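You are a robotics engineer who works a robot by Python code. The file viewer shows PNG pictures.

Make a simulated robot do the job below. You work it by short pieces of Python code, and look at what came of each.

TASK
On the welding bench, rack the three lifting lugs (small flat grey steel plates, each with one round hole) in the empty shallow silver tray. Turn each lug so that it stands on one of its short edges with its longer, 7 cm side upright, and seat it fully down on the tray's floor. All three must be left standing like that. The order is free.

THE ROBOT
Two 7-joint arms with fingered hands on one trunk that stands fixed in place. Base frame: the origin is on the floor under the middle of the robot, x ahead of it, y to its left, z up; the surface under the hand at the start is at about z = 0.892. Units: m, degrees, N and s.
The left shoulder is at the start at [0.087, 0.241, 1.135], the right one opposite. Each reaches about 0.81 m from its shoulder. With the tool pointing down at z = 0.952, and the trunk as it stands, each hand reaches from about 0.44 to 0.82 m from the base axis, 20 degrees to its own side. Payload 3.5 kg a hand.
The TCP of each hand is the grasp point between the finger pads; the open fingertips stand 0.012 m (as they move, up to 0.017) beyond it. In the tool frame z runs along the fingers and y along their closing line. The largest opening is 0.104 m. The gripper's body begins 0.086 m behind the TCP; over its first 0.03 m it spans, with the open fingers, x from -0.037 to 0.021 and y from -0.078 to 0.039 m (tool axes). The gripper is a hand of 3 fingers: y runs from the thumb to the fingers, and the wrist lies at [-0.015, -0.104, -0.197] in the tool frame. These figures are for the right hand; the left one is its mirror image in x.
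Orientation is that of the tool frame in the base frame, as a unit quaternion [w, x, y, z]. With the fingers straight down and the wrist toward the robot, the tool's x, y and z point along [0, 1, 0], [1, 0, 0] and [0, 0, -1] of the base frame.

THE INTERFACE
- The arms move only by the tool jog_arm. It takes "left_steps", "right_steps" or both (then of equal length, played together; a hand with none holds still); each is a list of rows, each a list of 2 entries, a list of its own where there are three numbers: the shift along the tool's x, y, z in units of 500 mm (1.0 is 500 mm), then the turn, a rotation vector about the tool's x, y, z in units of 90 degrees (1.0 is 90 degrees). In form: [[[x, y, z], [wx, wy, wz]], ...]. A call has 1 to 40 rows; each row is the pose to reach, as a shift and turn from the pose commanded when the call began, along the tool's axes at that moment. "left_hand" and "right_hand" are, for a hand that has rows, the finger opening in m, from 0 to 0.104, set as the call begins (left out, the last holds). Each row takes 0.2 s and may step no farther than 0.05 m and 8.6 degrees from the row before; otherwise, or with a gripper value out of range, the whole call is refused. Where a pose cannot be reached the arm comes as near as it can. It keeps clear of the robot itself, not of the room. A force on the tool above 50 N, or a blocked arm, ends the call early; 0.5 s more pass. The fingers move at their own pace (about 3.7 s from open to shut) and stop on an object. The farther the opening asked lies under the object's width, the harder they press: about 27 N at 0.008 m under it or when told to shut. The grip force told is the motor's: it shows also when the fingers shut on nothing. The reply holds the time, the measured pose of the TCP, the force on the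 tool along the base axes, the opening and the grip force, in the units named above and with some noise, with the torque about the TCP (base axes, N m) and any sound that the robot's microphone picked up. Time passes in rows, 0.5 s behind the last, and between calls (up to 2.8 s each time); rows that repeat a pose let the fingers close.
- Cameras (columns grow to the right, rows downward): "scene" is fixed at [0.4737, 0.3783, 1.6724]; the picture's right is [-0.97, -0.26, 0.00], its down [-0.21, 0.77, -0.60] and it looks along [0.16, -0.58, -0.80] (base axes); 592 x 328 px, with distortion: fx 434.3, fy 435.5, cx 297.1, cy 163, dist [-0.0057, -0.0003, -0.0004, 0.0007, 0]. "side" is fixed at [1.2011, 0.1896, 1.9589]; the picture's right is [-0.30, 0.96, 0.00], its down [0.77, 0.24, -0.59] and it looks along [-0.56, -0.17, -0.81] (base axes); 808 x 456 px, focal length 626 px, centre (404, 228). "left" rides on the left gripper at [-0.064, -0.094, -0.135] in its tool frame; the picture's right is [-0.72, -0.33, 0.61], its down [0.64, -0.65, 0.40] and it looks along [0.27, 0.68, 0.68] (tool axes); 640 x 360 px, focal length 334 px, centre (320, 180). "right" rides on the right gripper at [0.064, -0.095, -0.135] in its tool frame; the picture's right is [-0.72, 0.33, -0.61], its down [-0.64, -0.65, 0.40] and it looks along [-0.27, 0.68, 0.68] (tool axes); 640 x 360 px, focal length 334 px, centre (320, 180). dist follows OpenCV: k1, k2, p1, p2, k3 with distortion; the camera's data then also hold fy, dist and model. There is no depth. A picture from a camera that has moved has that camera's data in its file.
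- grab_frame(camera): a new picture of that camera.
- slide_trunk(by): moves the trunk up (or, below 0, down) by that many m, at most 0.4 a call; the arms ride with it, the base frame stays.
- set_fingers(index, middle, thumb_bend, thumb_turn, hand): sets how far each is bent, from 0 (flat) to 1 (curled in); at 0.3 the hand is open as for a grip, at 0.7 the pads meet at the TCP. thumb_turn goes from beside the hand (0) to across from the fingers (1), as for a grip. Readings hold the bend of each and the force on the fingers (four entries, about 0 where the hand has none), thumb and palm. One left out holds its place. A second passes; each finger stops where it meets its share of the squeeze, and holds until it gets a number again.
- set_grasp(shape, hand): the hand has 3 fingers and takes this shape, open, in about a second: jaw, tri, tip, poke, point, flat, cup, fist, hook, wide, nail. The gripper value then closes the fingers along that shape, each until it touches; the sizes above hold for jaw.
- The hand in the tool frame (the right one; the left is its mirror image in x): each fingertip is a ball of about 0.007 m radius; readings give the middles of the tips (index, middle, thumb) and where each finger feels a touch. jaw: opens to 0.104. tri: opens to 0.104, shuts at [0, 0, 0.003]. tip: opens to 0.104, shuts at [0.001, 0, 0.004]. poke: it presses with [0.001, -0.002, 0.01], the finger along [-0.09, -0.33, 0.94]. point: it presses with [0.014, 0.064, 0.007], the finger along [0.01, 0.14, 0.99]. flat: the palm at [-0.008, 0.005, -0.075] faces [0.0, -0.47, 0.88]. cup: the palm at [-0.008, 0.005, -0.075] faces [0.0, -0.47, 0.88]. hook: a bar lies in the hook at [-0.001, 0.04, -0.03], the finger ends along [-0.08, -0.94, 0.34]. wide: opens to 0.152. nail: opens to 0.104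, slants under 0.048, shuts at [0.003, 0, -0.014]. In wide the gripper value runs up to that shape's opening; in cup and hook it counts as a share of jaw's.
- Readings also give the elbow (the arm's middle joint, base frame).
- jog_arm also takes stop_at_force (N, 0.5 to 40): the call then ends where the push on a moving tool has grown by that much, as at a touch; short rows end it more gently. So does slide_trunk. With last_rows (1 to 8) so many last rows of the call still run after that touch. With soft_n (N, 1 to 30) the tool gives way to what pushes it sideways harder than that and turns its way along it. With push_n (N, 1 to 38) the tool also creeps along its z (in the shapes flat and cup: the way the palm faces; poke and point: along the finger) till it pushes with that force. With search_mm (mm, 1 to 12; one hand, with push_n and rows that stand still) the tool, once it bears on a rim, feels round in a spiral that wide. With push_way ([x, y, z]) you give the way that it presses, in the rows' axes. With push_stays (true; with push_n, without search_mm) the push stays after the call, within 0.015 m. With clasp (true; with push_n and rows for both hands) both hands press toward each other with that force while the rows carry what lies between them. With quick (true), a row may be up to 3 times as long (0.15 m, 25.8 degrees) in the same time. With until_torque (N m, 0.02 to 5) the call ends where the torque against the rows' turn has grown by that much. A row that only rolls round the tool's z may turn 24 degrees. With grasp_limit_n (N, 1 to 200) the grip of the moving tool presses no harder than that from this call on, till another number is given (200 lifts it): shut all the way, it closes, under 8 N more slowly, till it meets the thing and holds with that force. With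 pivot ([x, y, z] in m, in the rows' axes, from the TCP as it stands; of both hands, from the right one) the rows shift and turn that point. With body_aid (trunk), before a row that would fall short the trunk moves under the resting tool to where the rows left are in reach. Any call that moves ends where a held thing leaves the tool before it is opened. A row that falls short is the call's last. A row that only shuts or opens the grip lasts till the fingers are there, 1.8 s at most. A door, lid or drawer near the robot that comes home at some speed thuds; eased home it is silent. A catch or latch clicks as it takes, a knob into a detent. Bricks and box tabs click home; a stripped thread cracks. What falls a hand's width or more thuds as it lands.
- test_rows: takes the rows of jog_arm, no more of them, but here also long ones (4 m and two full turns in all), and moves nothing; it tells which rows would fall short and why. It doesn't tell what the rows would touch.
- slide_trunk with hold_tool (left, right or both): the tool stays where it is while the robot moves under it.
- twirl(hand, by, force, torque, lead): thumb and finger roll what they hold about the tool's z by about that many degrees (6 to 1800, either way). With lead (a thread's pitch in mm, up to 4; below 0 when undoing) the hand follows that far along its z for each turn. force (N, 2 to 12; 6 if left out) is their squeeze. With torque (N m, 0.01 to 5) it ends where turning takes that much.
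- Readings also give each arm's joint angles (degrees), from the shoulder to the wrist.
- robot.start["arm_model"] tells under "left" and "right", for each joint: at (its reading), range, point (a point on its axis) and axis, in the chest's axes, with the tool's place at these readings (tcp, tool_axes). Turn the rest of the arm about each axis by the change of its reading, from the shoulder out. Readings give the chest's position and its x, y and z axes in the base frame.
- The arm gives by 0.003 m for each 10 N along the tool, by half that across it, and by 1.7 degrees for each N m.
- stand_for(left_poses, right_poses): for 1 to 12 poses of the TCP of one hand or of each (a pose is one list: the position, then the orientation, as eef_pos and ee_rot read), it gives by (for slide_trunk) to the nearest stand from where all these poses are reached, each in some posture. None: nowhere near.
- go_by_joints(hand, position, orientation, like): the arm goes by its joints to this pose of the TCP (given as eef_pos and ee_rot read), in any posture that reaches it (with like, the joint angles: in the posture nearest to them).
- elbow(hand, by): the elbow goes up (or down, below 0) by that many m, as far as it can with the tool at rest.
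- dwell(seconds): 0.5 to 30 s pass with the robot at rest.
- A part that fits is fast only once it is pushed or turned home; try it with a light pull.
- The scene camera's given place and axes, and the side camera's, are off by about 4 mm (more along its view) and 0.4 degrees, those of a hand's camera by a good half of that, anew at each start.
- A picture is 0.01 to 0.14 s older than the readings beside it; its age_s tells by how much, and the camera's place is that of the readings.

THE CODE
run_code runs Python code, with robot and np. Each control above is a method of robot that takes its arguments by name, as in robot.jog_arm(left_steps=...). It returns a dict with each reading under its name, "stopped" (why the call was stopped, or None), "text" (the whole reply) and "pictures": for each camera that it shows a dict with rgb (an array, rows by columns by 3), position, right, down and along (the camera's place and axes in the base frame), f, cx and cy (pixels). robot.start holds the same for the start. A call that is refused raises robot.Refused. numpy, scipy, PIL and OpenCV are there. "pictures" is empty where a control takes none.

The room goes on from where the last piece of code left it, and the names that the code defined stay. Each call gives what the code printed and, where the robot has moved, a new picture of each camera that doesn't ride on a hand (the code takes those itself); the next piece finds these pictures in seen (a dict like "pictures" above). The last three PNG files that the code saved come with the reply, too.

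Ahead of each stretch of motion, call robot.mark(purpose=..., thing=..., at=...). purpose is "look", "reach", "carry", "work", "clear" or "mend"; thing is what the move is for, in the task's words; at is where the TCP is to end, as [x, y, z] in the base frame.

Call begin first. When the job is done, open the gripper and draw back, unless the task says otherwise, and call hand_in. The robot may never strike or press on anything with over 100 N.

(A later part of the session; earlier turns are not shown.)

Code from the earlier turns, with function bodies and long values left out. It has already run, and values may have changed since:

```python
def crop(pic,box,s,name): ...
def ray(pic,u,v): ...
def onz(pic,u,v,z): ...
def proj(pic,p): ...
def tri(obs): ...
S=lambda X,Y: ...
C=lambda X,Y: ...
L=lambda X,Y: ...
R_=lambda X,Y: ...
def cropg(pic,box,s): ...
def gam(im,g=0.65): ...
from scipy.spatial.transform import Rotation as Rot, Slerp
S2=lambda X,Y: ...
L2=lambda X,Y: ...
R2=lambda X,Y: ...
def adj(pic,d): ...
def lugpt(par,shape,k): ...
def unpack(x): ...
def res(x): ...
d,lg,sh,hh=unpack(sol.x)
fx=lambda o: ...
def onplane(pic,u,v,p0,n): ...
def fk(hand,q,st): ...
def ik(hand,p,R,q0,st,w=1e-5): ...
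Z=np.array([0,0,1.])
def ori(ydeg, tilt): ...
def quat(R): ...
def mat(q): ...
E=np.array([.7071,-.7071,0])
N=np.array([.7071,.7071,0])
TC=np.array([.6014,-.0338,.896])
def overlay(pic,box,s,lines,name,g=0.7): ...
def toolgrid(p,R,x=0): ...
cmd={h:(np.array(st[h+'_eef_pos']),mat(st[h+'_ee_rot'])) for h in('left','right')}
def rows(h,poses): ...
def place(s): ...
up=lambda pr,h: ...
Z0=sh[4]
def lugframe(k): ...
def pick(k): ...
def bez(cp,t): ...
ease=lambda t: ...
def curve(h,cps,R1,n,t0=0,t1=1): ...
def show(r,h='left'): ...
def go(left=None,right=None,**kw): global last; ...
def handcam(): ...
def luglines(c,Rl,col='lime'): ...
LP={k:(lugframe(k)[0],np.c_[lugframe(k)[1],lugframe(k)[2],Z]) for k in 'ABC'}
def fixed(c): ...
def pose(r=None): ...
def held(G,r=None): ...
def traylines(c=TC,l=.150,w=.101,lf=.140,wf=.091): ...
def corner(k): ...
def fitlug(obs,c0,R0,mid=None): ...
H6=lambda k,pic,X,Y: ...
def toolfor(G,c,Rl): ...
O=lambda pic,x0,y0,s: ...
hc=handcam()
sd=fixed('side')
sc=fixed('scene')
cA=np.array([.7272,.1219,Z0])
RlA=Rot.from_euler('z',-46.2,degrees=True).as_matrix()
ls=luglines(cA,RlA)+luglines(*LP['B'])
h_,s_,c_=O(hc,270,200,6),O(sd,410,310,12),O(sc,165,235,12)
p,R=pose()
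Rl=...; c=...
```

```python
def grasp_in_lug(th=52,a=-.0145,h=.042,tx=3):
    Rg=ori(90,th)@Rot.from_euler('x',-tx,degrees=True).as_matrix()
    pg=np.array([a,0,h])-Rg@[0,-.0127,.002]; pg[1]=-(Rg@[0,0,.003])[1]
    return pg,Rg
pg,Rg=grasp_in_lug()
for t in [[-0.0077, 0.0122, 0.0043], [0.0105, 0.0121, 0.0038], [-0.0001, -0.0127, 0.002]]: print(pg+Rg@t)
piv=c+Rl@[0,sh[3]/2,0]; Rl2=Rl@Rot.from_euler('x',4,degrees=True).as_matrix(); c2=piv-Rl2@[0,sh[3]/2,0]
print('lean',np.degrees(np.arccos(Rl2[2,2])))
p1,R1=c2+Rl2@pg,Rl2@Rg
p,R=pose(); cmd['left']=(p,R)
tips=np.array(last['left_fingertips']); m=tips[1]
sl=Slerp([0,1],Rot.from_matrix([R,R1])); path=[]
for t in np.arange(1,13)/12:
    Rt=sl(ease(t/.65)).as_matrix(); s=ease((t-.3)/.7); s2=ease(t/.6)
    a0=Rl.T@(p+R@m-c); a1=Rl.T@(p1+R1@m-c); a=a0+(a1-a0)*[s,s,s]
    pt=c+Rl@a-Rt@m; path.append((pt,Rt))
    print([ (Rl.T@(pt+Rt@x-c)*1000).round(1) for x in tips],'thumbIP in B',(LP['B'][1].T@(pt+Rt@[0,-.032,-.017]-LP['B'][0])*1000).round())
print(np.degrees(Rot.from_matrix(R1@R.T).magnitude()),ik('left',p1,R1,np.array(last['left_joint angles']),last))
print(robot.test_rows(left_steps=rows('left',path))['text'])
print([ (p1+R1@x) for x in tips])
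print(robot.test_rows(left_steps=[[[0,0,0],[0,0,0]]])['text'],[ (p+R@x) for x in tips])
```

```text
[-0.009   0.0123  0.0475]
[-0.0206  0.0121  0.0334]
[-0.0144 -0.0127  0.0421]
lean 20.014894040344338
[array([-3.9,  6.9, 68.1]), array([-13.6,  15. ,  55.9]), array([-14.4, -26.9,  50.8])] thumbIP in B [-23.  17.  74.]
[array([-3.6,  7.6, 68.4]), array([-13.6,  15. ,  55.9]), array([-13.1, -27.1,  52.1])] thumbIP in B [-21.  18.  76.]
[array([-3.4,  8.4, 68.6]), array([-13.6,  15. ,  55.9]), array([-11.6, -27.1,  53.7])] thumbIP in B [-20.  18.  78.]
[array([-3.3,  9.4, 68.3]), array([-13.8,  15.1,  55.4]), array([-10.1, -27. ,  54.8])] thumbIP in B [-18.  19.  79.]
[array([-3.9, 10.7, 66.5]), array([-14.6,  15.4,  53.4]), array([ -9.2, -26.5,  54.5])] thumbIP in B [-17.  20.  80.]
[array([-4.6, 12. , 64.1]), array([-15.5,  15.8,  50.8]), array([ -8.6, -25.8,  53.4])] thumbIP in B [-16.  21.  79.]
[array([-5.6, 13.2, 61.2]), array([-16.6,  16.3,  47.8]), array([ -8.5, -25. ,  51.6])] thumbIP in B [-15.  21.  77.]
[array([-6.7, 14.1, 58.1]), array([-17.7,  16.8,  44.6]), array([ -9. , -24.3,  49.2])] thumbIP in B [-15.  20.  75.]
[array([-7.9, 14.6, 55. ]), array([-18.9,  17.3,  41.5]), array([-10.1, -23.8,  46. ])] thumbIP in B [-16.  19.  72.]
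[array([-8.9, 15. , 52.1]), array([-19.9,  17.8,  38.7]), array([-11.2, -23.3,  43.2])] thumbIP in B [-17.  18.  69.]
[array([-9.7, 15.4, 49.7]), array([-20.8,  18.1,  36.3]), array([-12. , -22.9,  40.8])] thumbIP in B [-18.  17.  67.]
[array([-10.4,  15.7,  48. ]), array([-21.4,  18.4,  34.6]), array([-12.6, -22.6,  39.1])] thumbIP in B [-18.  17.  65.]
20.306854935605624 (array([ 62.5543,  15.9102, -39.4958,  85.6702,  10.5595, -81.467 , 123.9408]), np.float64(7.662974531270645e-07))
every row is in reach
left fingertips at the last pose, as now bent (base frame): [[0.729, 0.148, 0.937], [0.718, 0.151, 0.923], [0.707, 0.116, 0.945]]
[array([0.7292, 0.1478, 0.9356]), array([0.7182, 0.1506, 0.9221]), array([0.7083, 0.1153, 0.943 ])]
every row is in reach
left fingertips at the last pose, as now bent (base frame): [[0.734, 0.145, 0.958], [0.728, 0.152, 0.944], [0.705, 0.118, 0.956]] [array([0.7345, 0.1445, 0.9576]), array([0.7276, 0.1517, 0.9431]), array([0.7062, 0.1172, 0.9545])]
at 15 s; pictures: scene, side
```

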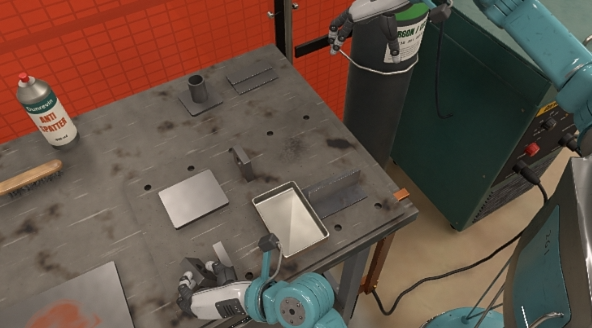

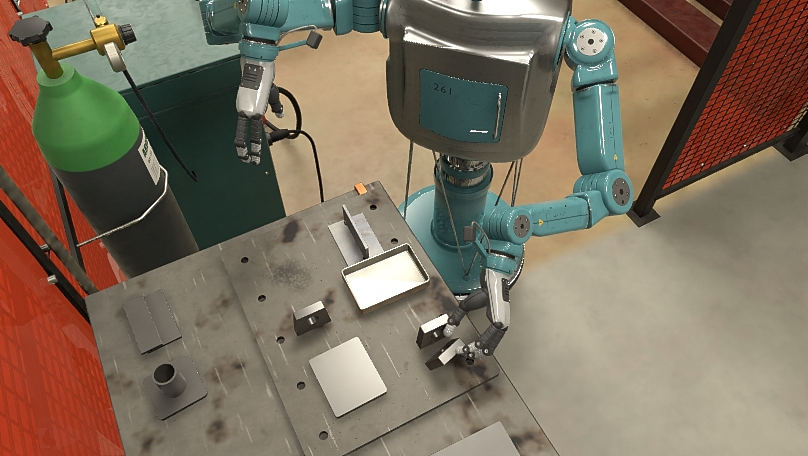

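```python
Rm=Rl@Rg@Rot.from_euler('z',-9,degrees=True).as_matrix()
sl=Slerp([0,1,2],Rot.from_matrix([R,Rm,R1])); path=[]
for t in np.arange(1,13)/12:
    Rt=sl(ease(t/.5)+ease((t-.72)/.28)).as_matrix(); s=ease((t-.25)/.7)
    a0=Rl.T@(p+R@m-c); a1=Rl.T@(p1+R1@m-c); a=a0+(a1-a0)*[s,ease((t-.72)/.28),s]
    pt=c+Rl@a-Rt@m; path.append((pt-Z*.001*t,Rt))
    print([ (Rl.T@(pt+Rt@x-c)*1000).round(1) for x in tips])
assert (Rl.T@Rm@(tips[0]-tips[1]))[1]>0
robot.mark(purpose='mend',thing='first lifting lug',at=list(p1))
r=go(path,stop_at_force=6)
hc=handcam(); sd=fixed('side'); sc=fixed('scene')
ls=luglines(c,Rl)
overlay(hc,(270,180,450,330),6,ls,'a.png',.6)
overlay(sd,(410,310,490,390),12,ls,'b.png',.6)
overlay(sc,(165,235,245,315),12,ls,'c.png',.6)
```

```text
[array([-3.7,  7.5, 68.4]), array([-13.6,  15. ,  55.9]), array([-13.5, -27.1,  52.1])]
[array([-3.3,  9.1, 68.9]), array([-13.6,  15. ,  55.9]), array([-11. , -27.1,  55.5])]
[array([-3. , 11. , 69.4]), array([-13.6,  15. ,  55.9]), array([ -8.1, -26.7,  59.3])]
[array([-3.4, 13. , 67.9]), array([-14.2,  15. ,  54.2]), array([ -5.8, -25.8,  61.4])]
[array([-4.2, 14.8, 65.6]), array([-15.1,  15. ,  51.9]), array([ -4.2, -24.5,  62.1])]
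[array([-5.2, 16. , 62.8]), array([-16.1,  15. ,  49. ]), array([ -3.7, -23.4,  61.4])]
[array([-6.3, 16. , 59.6]), array([-17.3,  15. ,  45.9]), array([ -4.8, -23.4,  58.3])]
[array([-7.5, 16. , 56.5]), array([-18.4,  15. ,  42.7]), array([ -5.9, -23.4,  55.1])]
[array([-8.5, 15.9, 53.5]), array([-19.5,  15.2,  39.7]), array([ -7.3, -23.4,  51.6])]
[array([-9.4, 15.8, 50.9]), array([-20.4,  16.3,  37.2]), array([ -9.3, -23.3,  46.6])]
[array([-10.1,  15.7,  48.8]), array([-21.2,  17.5,  35.2]), array([-11.4, -23. ,  41.7])]
[array([-10.4,  15.7,  48. ]), array([-21.4,  18.4,  34.6]), array([-12.6, -22.6,  39.1])]
t 17.8 stopped None
  eef_pos [0.7136, 0.1353, 0.9391]
  ft_force [-0.7, -0.1, -0.7]
  ft_torque [-0.01, -0.04, 0.02]
  finger_gap 0.0235
  gripper_force 0.1
  finger forces [0.2, 0.1, 0.0, 0.0, 0.0, 0.1]
  fingertips [[-0.0068, 0.019, 0.0036], [0.0099, 0.0194, 0.0041], [-0.0005, -0.0199, 0.0036]]
  joint angles [62.3, 16.5, -39.6, 86.3, 10.8, -81.0, 124.4]
  err [-0.0007  0.0012  0.0015] [-0.3  -0.43 -0.06] chest [0.0673, -0.0001, 1.138]
at 18 s; pictures: scene, side, a.png, b.png, c.png
```

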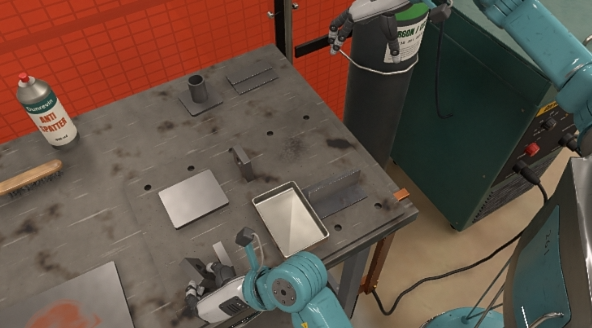

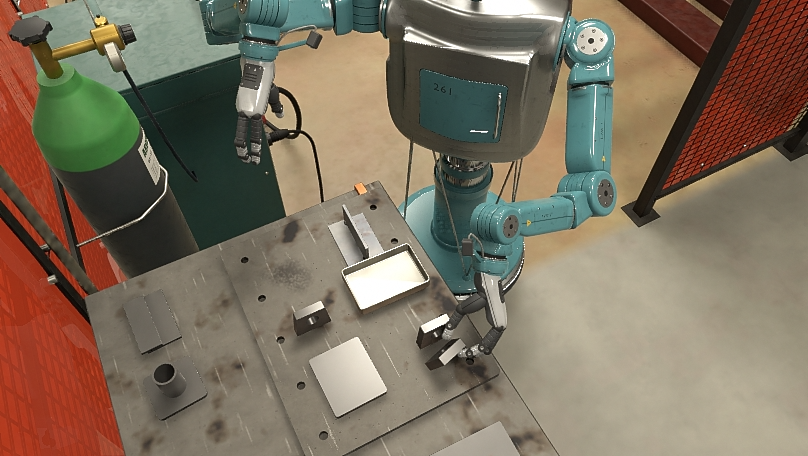

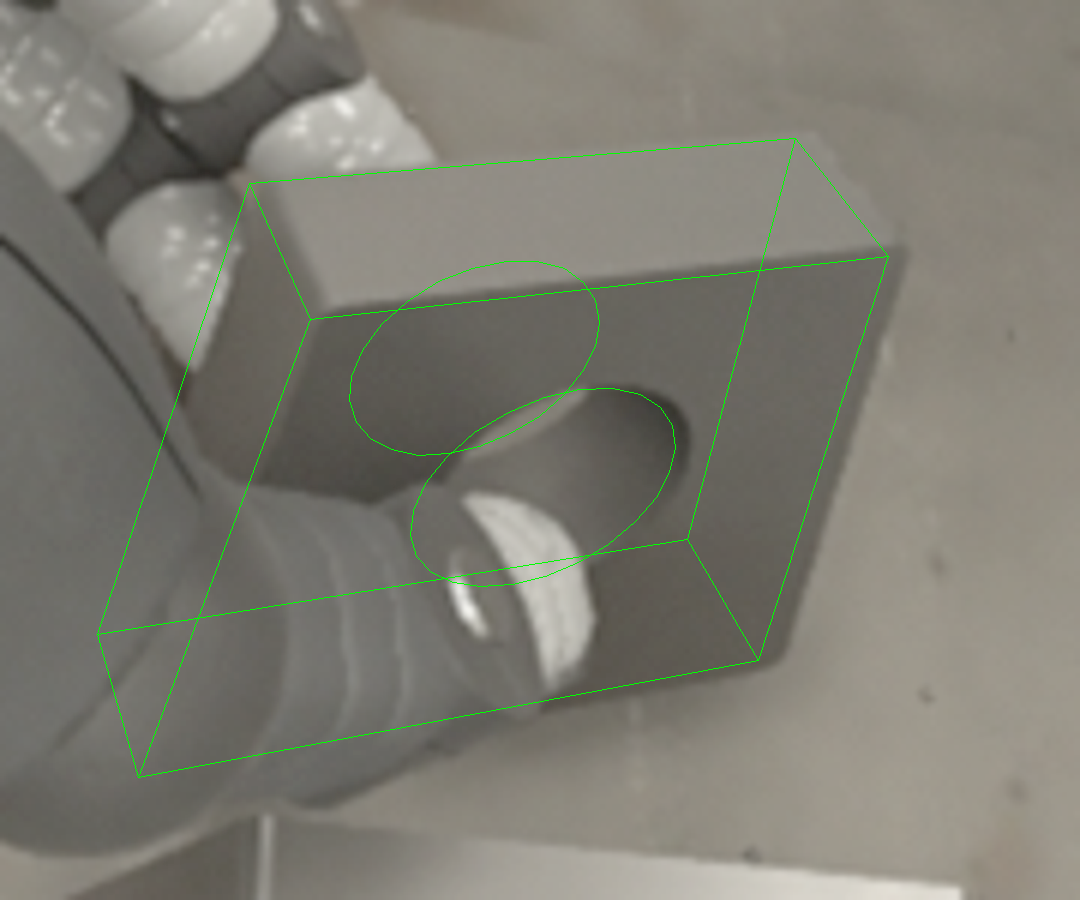

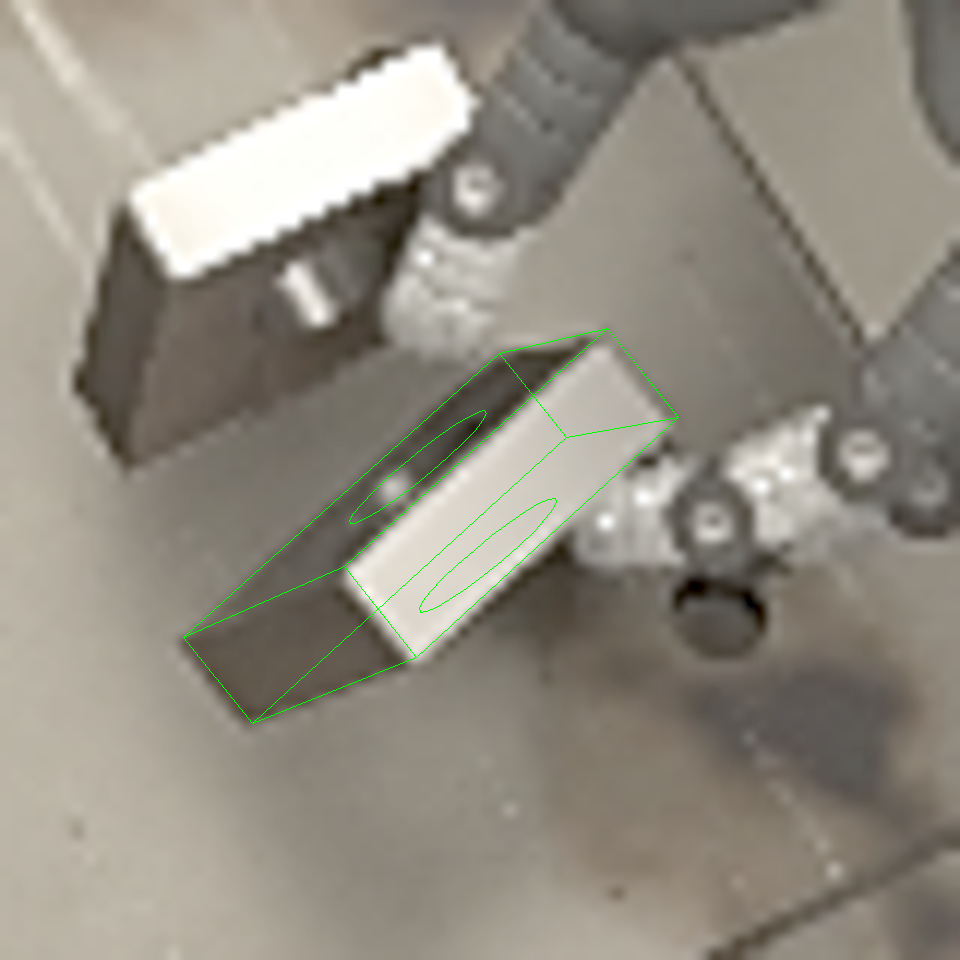

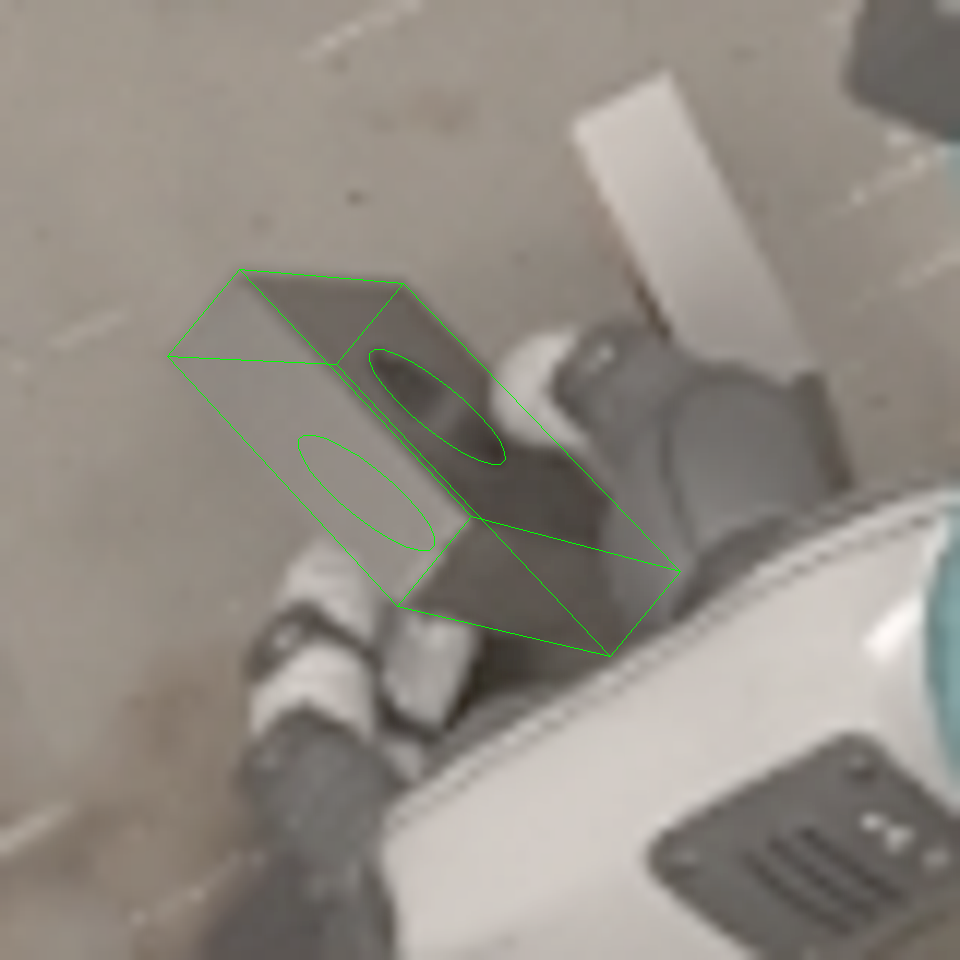

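```python
p,R=cmd['left']; pn=p+Rl[:,0]*.002-Z*.0005
r=go([(pn,R)]*3,left_hand=0.0)
print(r['left_touch'])
hc=handcam(); sd=fixed('side'); sc=fixed('scene')
G=(-Rg.T@pg,Rg.T)
ls=luglines(*held(G))
overlay(hc,(270,180,450,330),6,ls,'a.png',.6)
overlay(sd,(410,310,490,390),12,ls,'b.png',.6)
overlay(sc,(165,235,245,315),12,ls,'c.png',.6)
```

```text
t 19.0 stopped None
  eef_pos [0.7147, 0.1337, 0.9374]
  ft_force [-0.3, -0.1, -0.7]
  ft_torque [-0.01, -0.03, 0.0]
  finger_gap 0.0121
  gripper_force 27.1
  finger forces [15.1, 10.0, 0.0, 0.1, 24.2, 0.0]
  fingertips [[-0.0065, 0.015, 0.0028], [0.0109, 0.0145, 0.0039], [-0.001, -0.009, 0.0019]]
  joint angles [62.6, 16.0, -39.9, 85.4, 10.5, -80.8, 124.2]
  err [-0.0013  0.0006  0.0003] [ 0.01 -0.25 -0.11] chest [0.0682, -0.0001, 1.1386]
[[-0.0059, 0.0112, 0.0029], [0.0108, 0.0104, 0.0037], [-0.0005, -0.0041, 0.0027]]
at 19 s; pictures: scene, side, a.png, b.png, c.png
```

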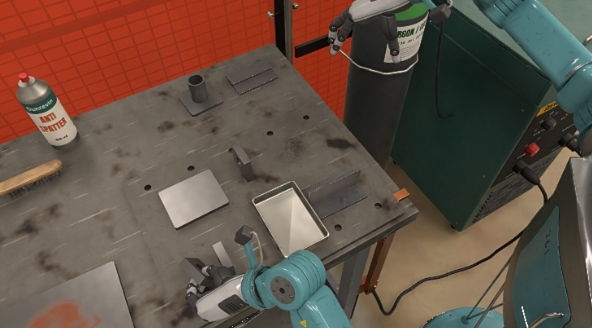

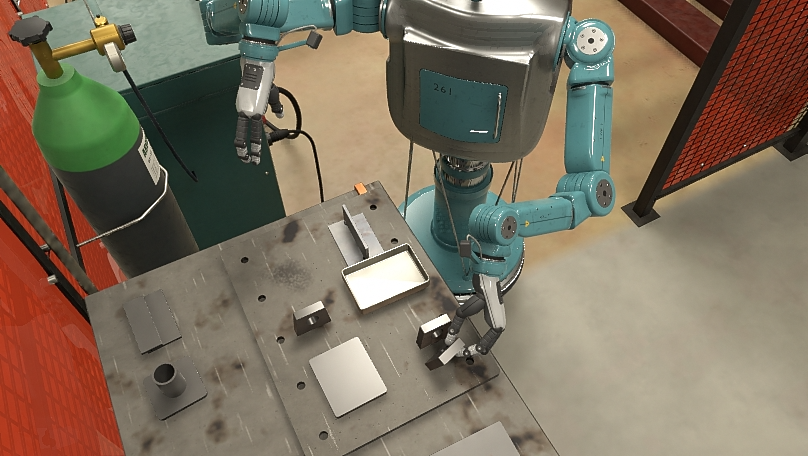

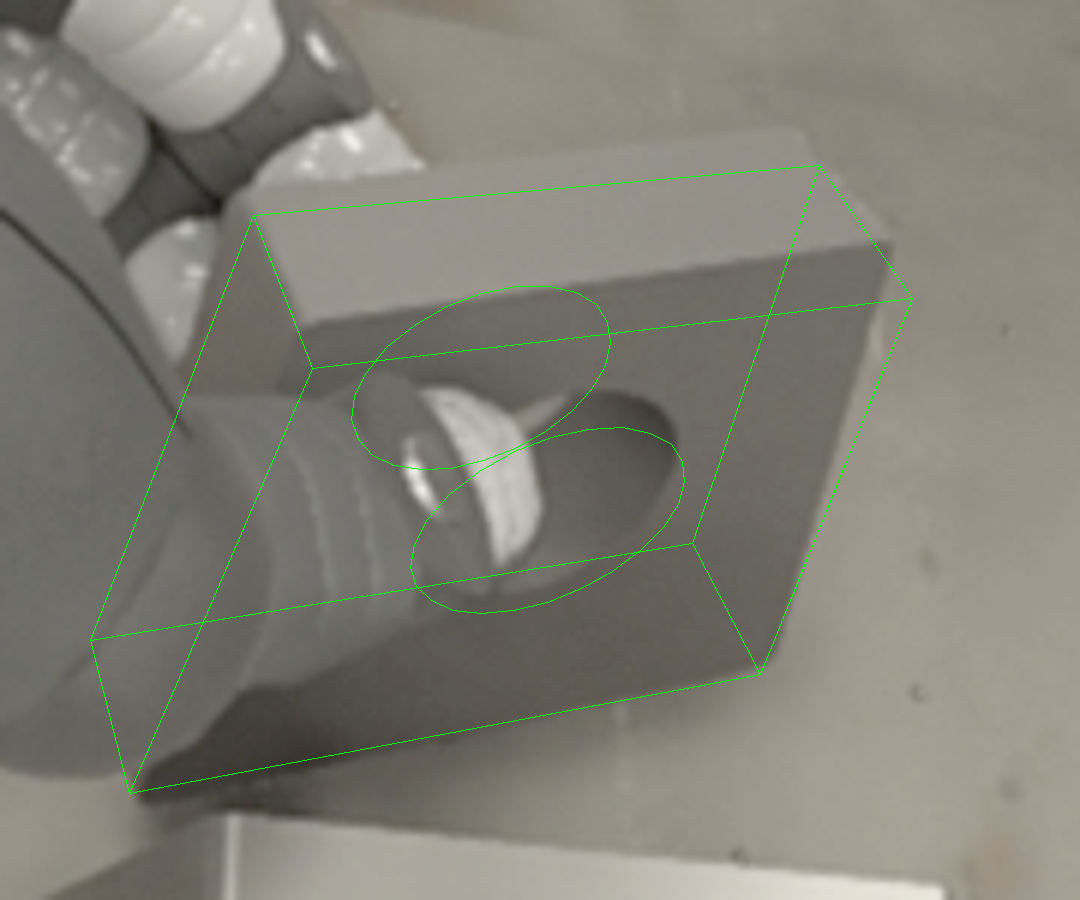

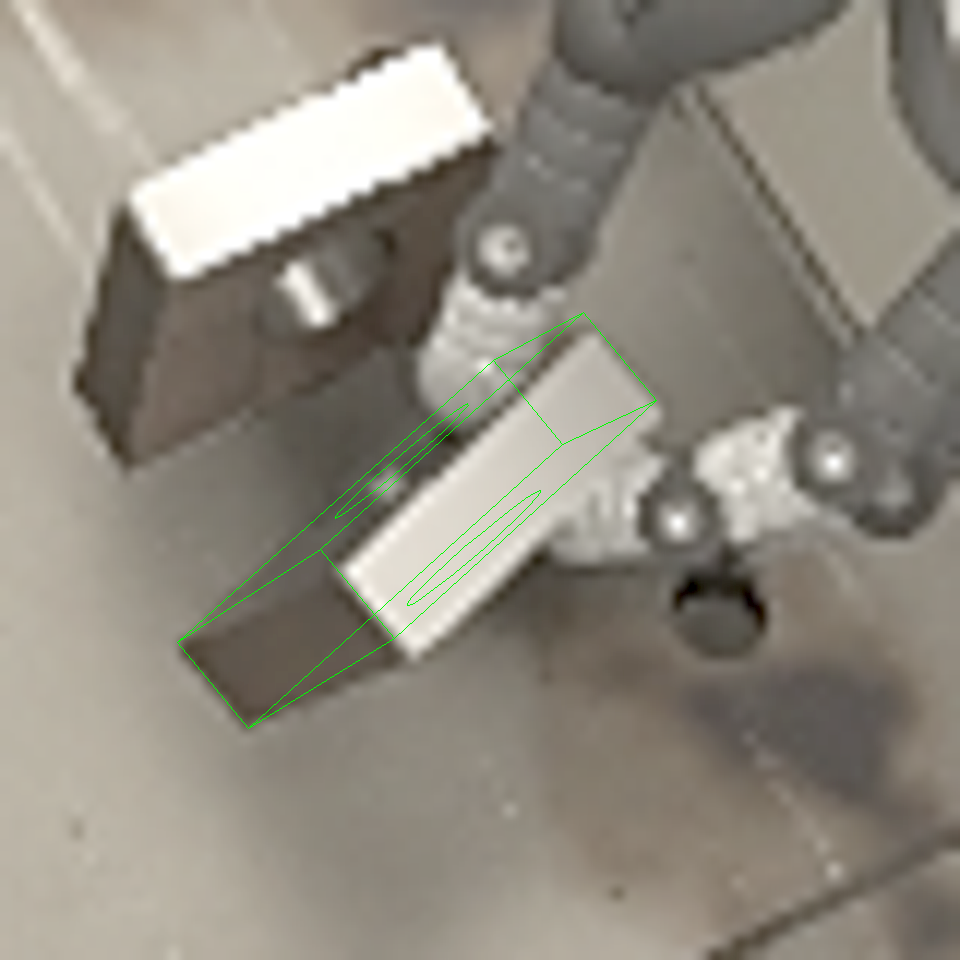

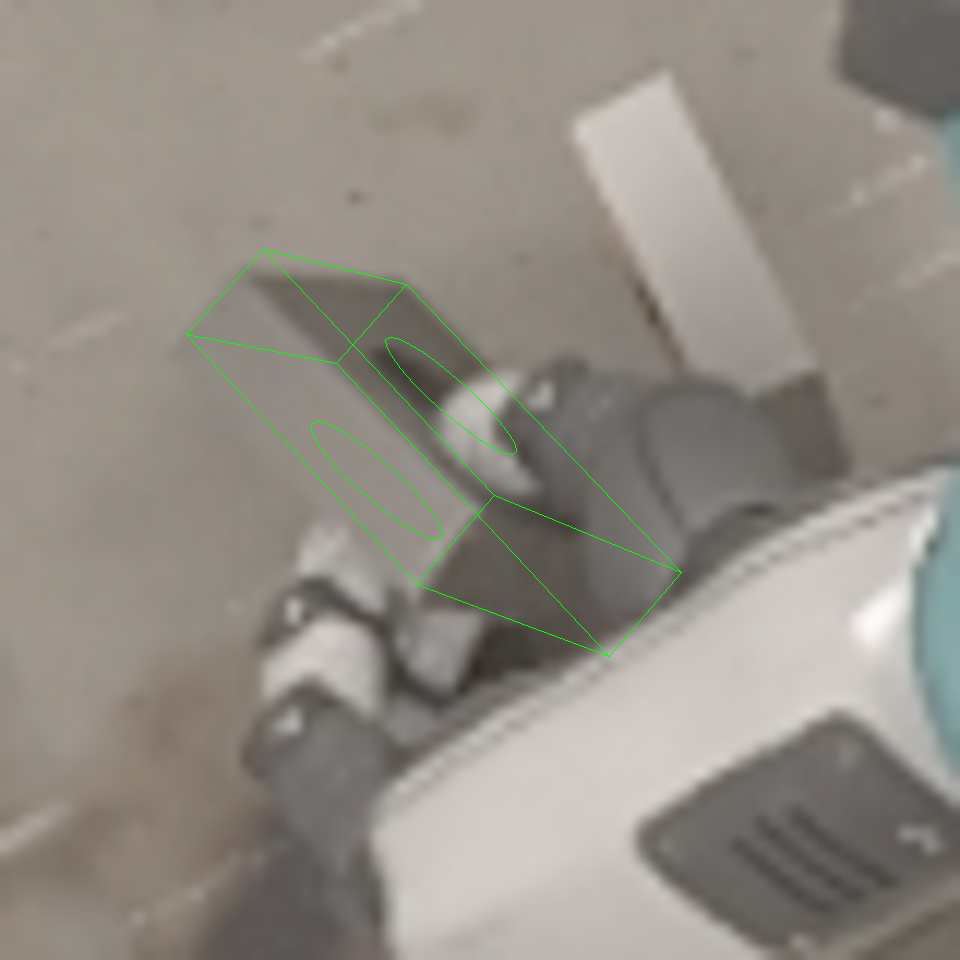

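```python
h_,s_,c_=O(hc,270,180,6),O(sd,410,310,12),O(sc,165,235,12)
p,R=pose()
c,Rl=fitlug([h_('1',894,241),h_('2',797,124),h_('1b',772,664),h_('4b',140,803),h_('3',240,188),h_('4',300,325),
 s_('1',335,570),s_('2',412,662),s_('1b',178,640),s_('2b',248,733),s_('4',588,328),s_('3',662,412),c_('1',243,268),c_('1b',412,287)],*held(G))
for t in last['left_touch']: print(Rl.T@(p+R@t-c))
G=(R.T@(c-p),R.T@Rl); G1=G
Rl_t=Rot.from_euler('z',-45,degrees=True).as_matrix()@Rot.from_euler('y',20,degrees=True).as_matrix()
R1=Rl_t@G[1].T
robot.mark(purpose='carry',thing='first lifting lug',at=list(place(-.053)[0]))
p0=cmd['left'][0]
path=curve('left',[p0+Z*.04,p0+Z*.075+N*.005],R1,10,t0=.1)
def lowest(G,pr): return min((pr[0]+pr[1]@(G[0]+G[1]@corner(k)))[2] for k in('1','2','1b','2b','3b','4b'))
print([round(lowest(G,x),4) for x in path])
r=go(path); print(r['left_touch'])
def views(G,s=12):
    global hc,sd,sc,h_,s_,c_
    hc=handcam(); sd=fixed('side'); sc=fixed('scene'); c,Rl=held(G); ls=luglines(c,Rl); m=c+Rl@[0,0,.03]
    overlay(hc,(270,180,450,330),6,ls,'a.png',.6); h_=O(hc,270,180,6)
    u,v=(proj(sd,m)-40).astype(int); overlay(sd,(u,v,u+80,v+80),12,ls,'b.png',.6); s_=O(sd,u,v,12)
    u,v=(proj(sc,m)-40).astype(int); overlay(sc,(u,v,u+80,v+80),12,ls,'c.png',.6); c_=O(sc,u,v,12)
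views(G)
```

```text
res [ 0.   0.6 -0.3  0.6  0.1 -0.2  0.2 -0.2 -0.2  0.   0.8 -0.1  0.8 -0.   0.5 -0.2  0.1  0.   0.1 -0.6  1.1 -0.2  0.9  0.1 -0.5  0.2 -1.  -0.7] d [-0.0002 -0.0006  0.0018] [-4.7514 -0.4082  1.5095]
[-0.0107  0.0089  0.0463]
[-0.0204  0.0095  0.0327]
[-0.014  -0.0059  0.0405]
[np.float64(0.8996), np.float64(0.9052), np.float64(0.9117), np.float64(0.9188), np.float64(0.926), np.float64(0.9332), np.float64(0.9401), np.float64(0.9462), np.float64(0.9514), np.float64(0.9552)]
t 21.5 stopped None
  eef_pos [0.7178, 0.1377, 1.0126]
  ft_force [0.9, 0.5, -4.0]
  ft_torque [0.03, 0.07, 0.01]
  finger_gap 0.0106
  gripper_force 26.8
  finger forces [15.0, 9.8, 0.1, 0.1, 24.8, 0.0]
  fingertips [[-0.0062, 0.0157, 0.0038], [0.0112, 0.0144, 0.0039], [0.0, -0.01, 0.0018]]
  joint angles [79.2, 18.5, -49.7, 82.3, 18.1, -86.4, 92.2]
  err [-0.0018  0.001   0.0005] [-0.17  0.   -0.15] chest [0.0682, 0.0, 1.1389]
[[-0.0059, 0.0112, 0.0033], [0.0111, 0.0101, 0.004], [-0.0001, -0.0057, 0.0028]]
at 22 s; pictures: scene, side, a.png, b.png, c.png
```

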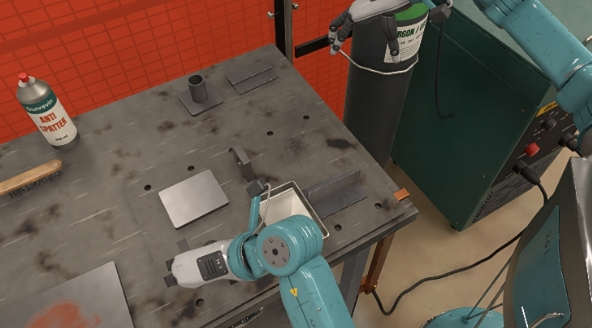

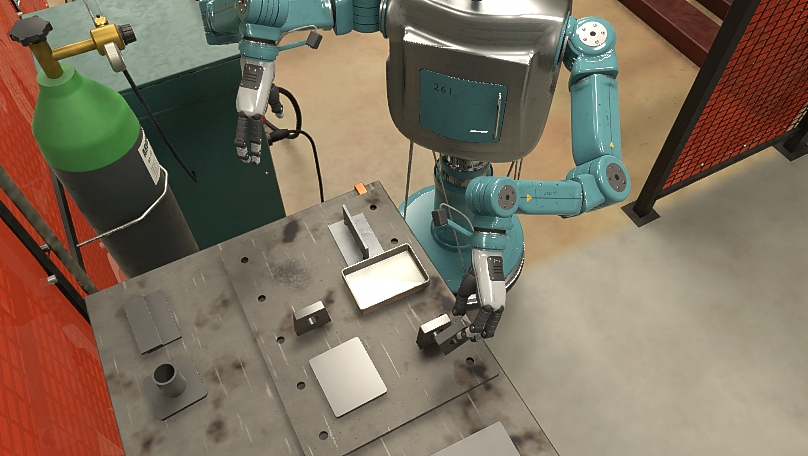

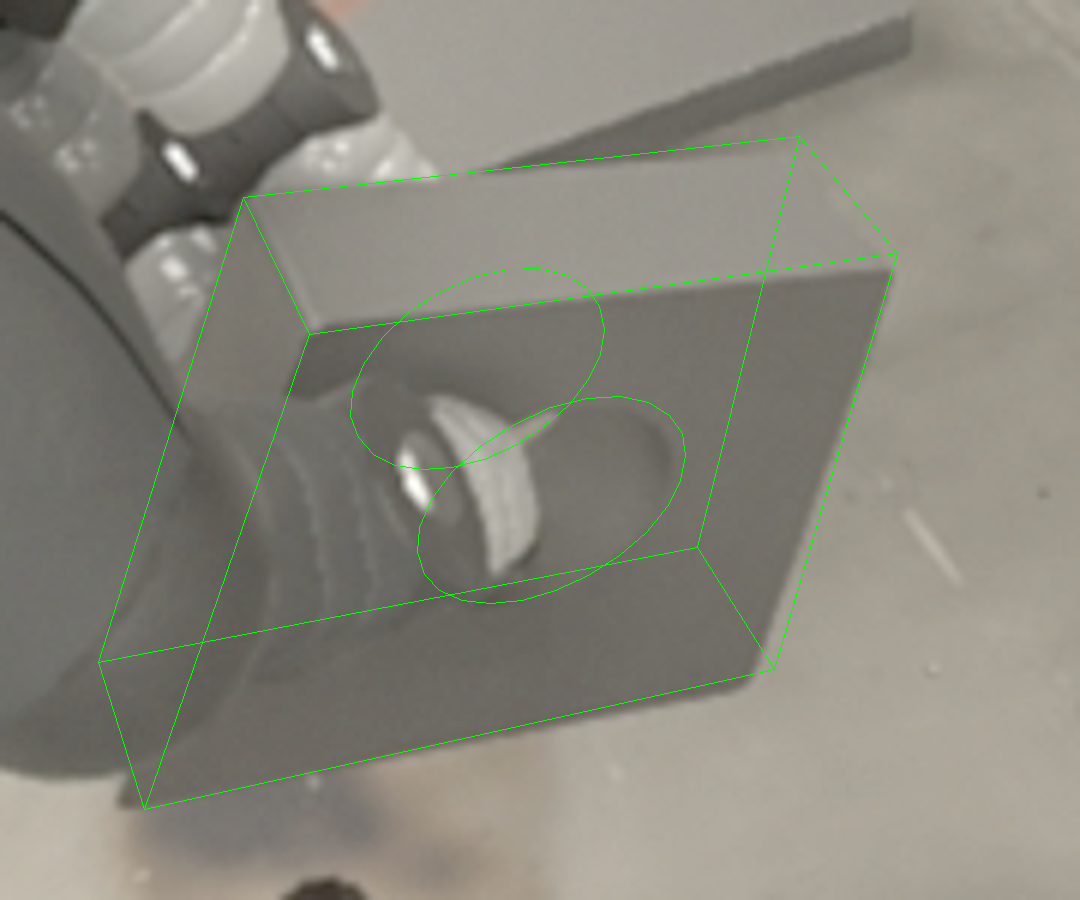

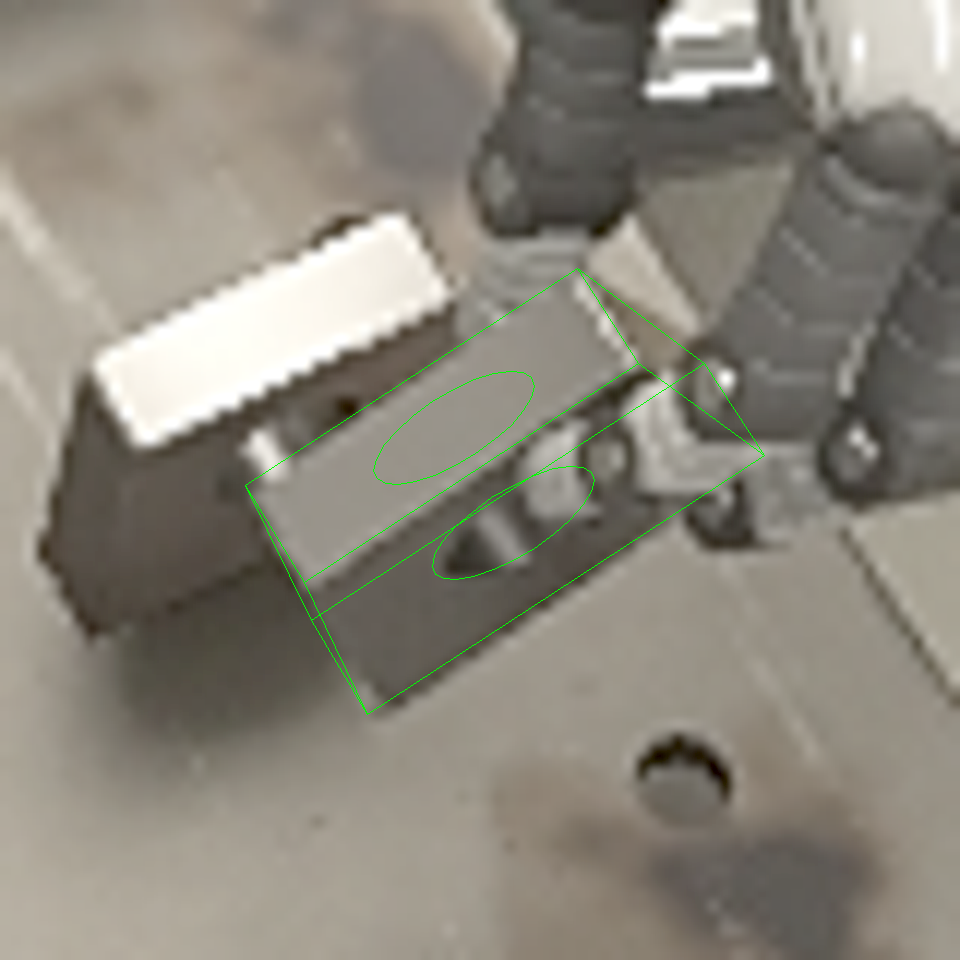

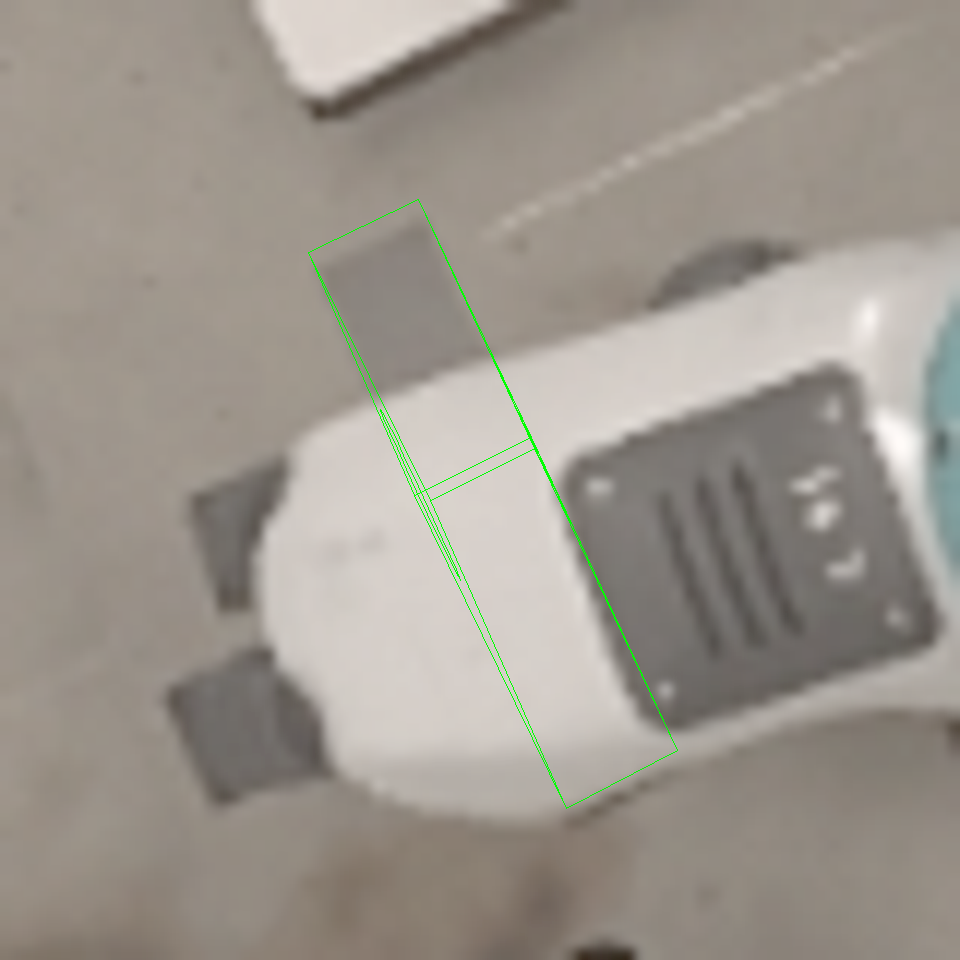

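```python
RHO=90+np.degrees(np.arctan((sh[0]-sh[1])/2/sh[2]))
foot=np.array([(sh[0]+sh[1])/4,0,sh[2]/2])
RL=lambda yaw,rho:Rot.from_euler('z',yaw,degrees=True).as_matrix()@Rot.from_euler('y',rho,degrees=True).as_matrix()
def seat(s,dz=0,dn=0):
    Rl=RL(-135,RHO); return TC+E*s+N*dn+Z*dz-Rl@foot,Rl
def carry(G,s,dz,yaw0,rho0,cps,n,t0=0,t1=.9,dn=0):
    pe,Re=toolfor(G,*seat(s,dz,dn)); p0,R0=cmd['left']; out=[]
    dR=Rot.from_matrix(R0@(RL(yaw0,rho0)@G[1].T).T).as_rotvec()
    for t in np.arange(1,n+1)/n:
        u=ease((t-t0)/(t1-t0))
        out.append((bez([p0]+cps(p0,pe)+[pe],ease(t)),Rot.from_rotvec(dR*(1-u)).as_matrix()@RL(yaw0+(-135-yaw0)*u,rho0+(RHO-rho0)*u)@G[1].T))
    return out
path=carry(G,-.052,.025,-45,20,lambda a,b:[a+Z*.05,b+Z*.10],22)
for x in path: print(x[0],round(lowest(G,x),3))
print(robot.test_rows(left_steps=rows('left',path))['text'])
robot.mark(purpose='carry',thing='first lifting lug',at=list(toolfor(G,*seat(-.052))[0]))
r=go(path); print(r.get('left_touch'))
views(G)
```

```text
[0.7193 0.1364 1.0159] 0.958
[0.718  0.1353 1.0202] 0.961
[0.7154 0.1331 1.0249] 0.964
[0.7112 0.1295 1.0296] 0.967
[0.7052 0.1243 1.0342] 0.971
[0.6972 0.1175 1.0384] 0.974
[0.6874 0.1091 1.042 ] 0.976
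[0.676  0.0992 1.0446] 0.979
[0.6631 0.0882 1.0462] 0.981
[0.6492 0.0763 1.0465] 0.981
[0.6349 0.064  1.0454] 0.981
[0.6205 0.0517 1.0429] 0.98
[0.6067 0.0398 1.039 ] 0.978
[0.5938 0.0288 1.0336] 0.975
[0.5823 0.0189 1.0269] 0.971
[0.5725 0.0105 1.0191] 0.965
[0.5646 0.0037 1.0104] 0.959
[ 0.5586 -0.0015  1.0011] 0.952
[ 0.5544 -0.0051  0.9917] 0.945
[ 0.5518 -0.0073  0.9824] 0.937
[ 0.5505 -0.0083  0.9738] 0.929
[ 0.5502 -0.0086  0.9663] 0.921
every row is in reach
left fingertips at the last pose, as now bent (base frame): [[0.558, -0.021, 0.961], [0.567, -0.012, 0.973], [0.545, 0.001, 0.966]]
t 26.4 stopped None
  eef_pos [0.5501, -0.0081, 0.9675]
  ft_force [0.8, -0.8, -4.8]
  ft_torque [-0.06, 0.08, -0.01]
  finger_gap 0.0112
  gripper_force 27.5
  finger forces [15.6, 9.8, 0.0, 0.0, 25.5, 0.1]
  fingertips [[-0.006, 0.0137, 0.0036], [0.0108, 0.0136, 0.0043], [0.0001, -0.0101, 0.0028]]
  joint angles [91.2, 11.6, -83.9, 108.5, 26.7, -91.6, 24.2]
  err [-0.0001  0.0005  0.0012] [-0.09 -0.11  0.09] chest [0.0682, -0.0001, 1.139]
[[-0.0059, 0.0098, 0.0034], [0.01, 0.0092, 0.0035], [-0.0001, -0.0061, 0.0028]]
at 26 s; pictures: scene, side, a.png, b.png, c.png
```

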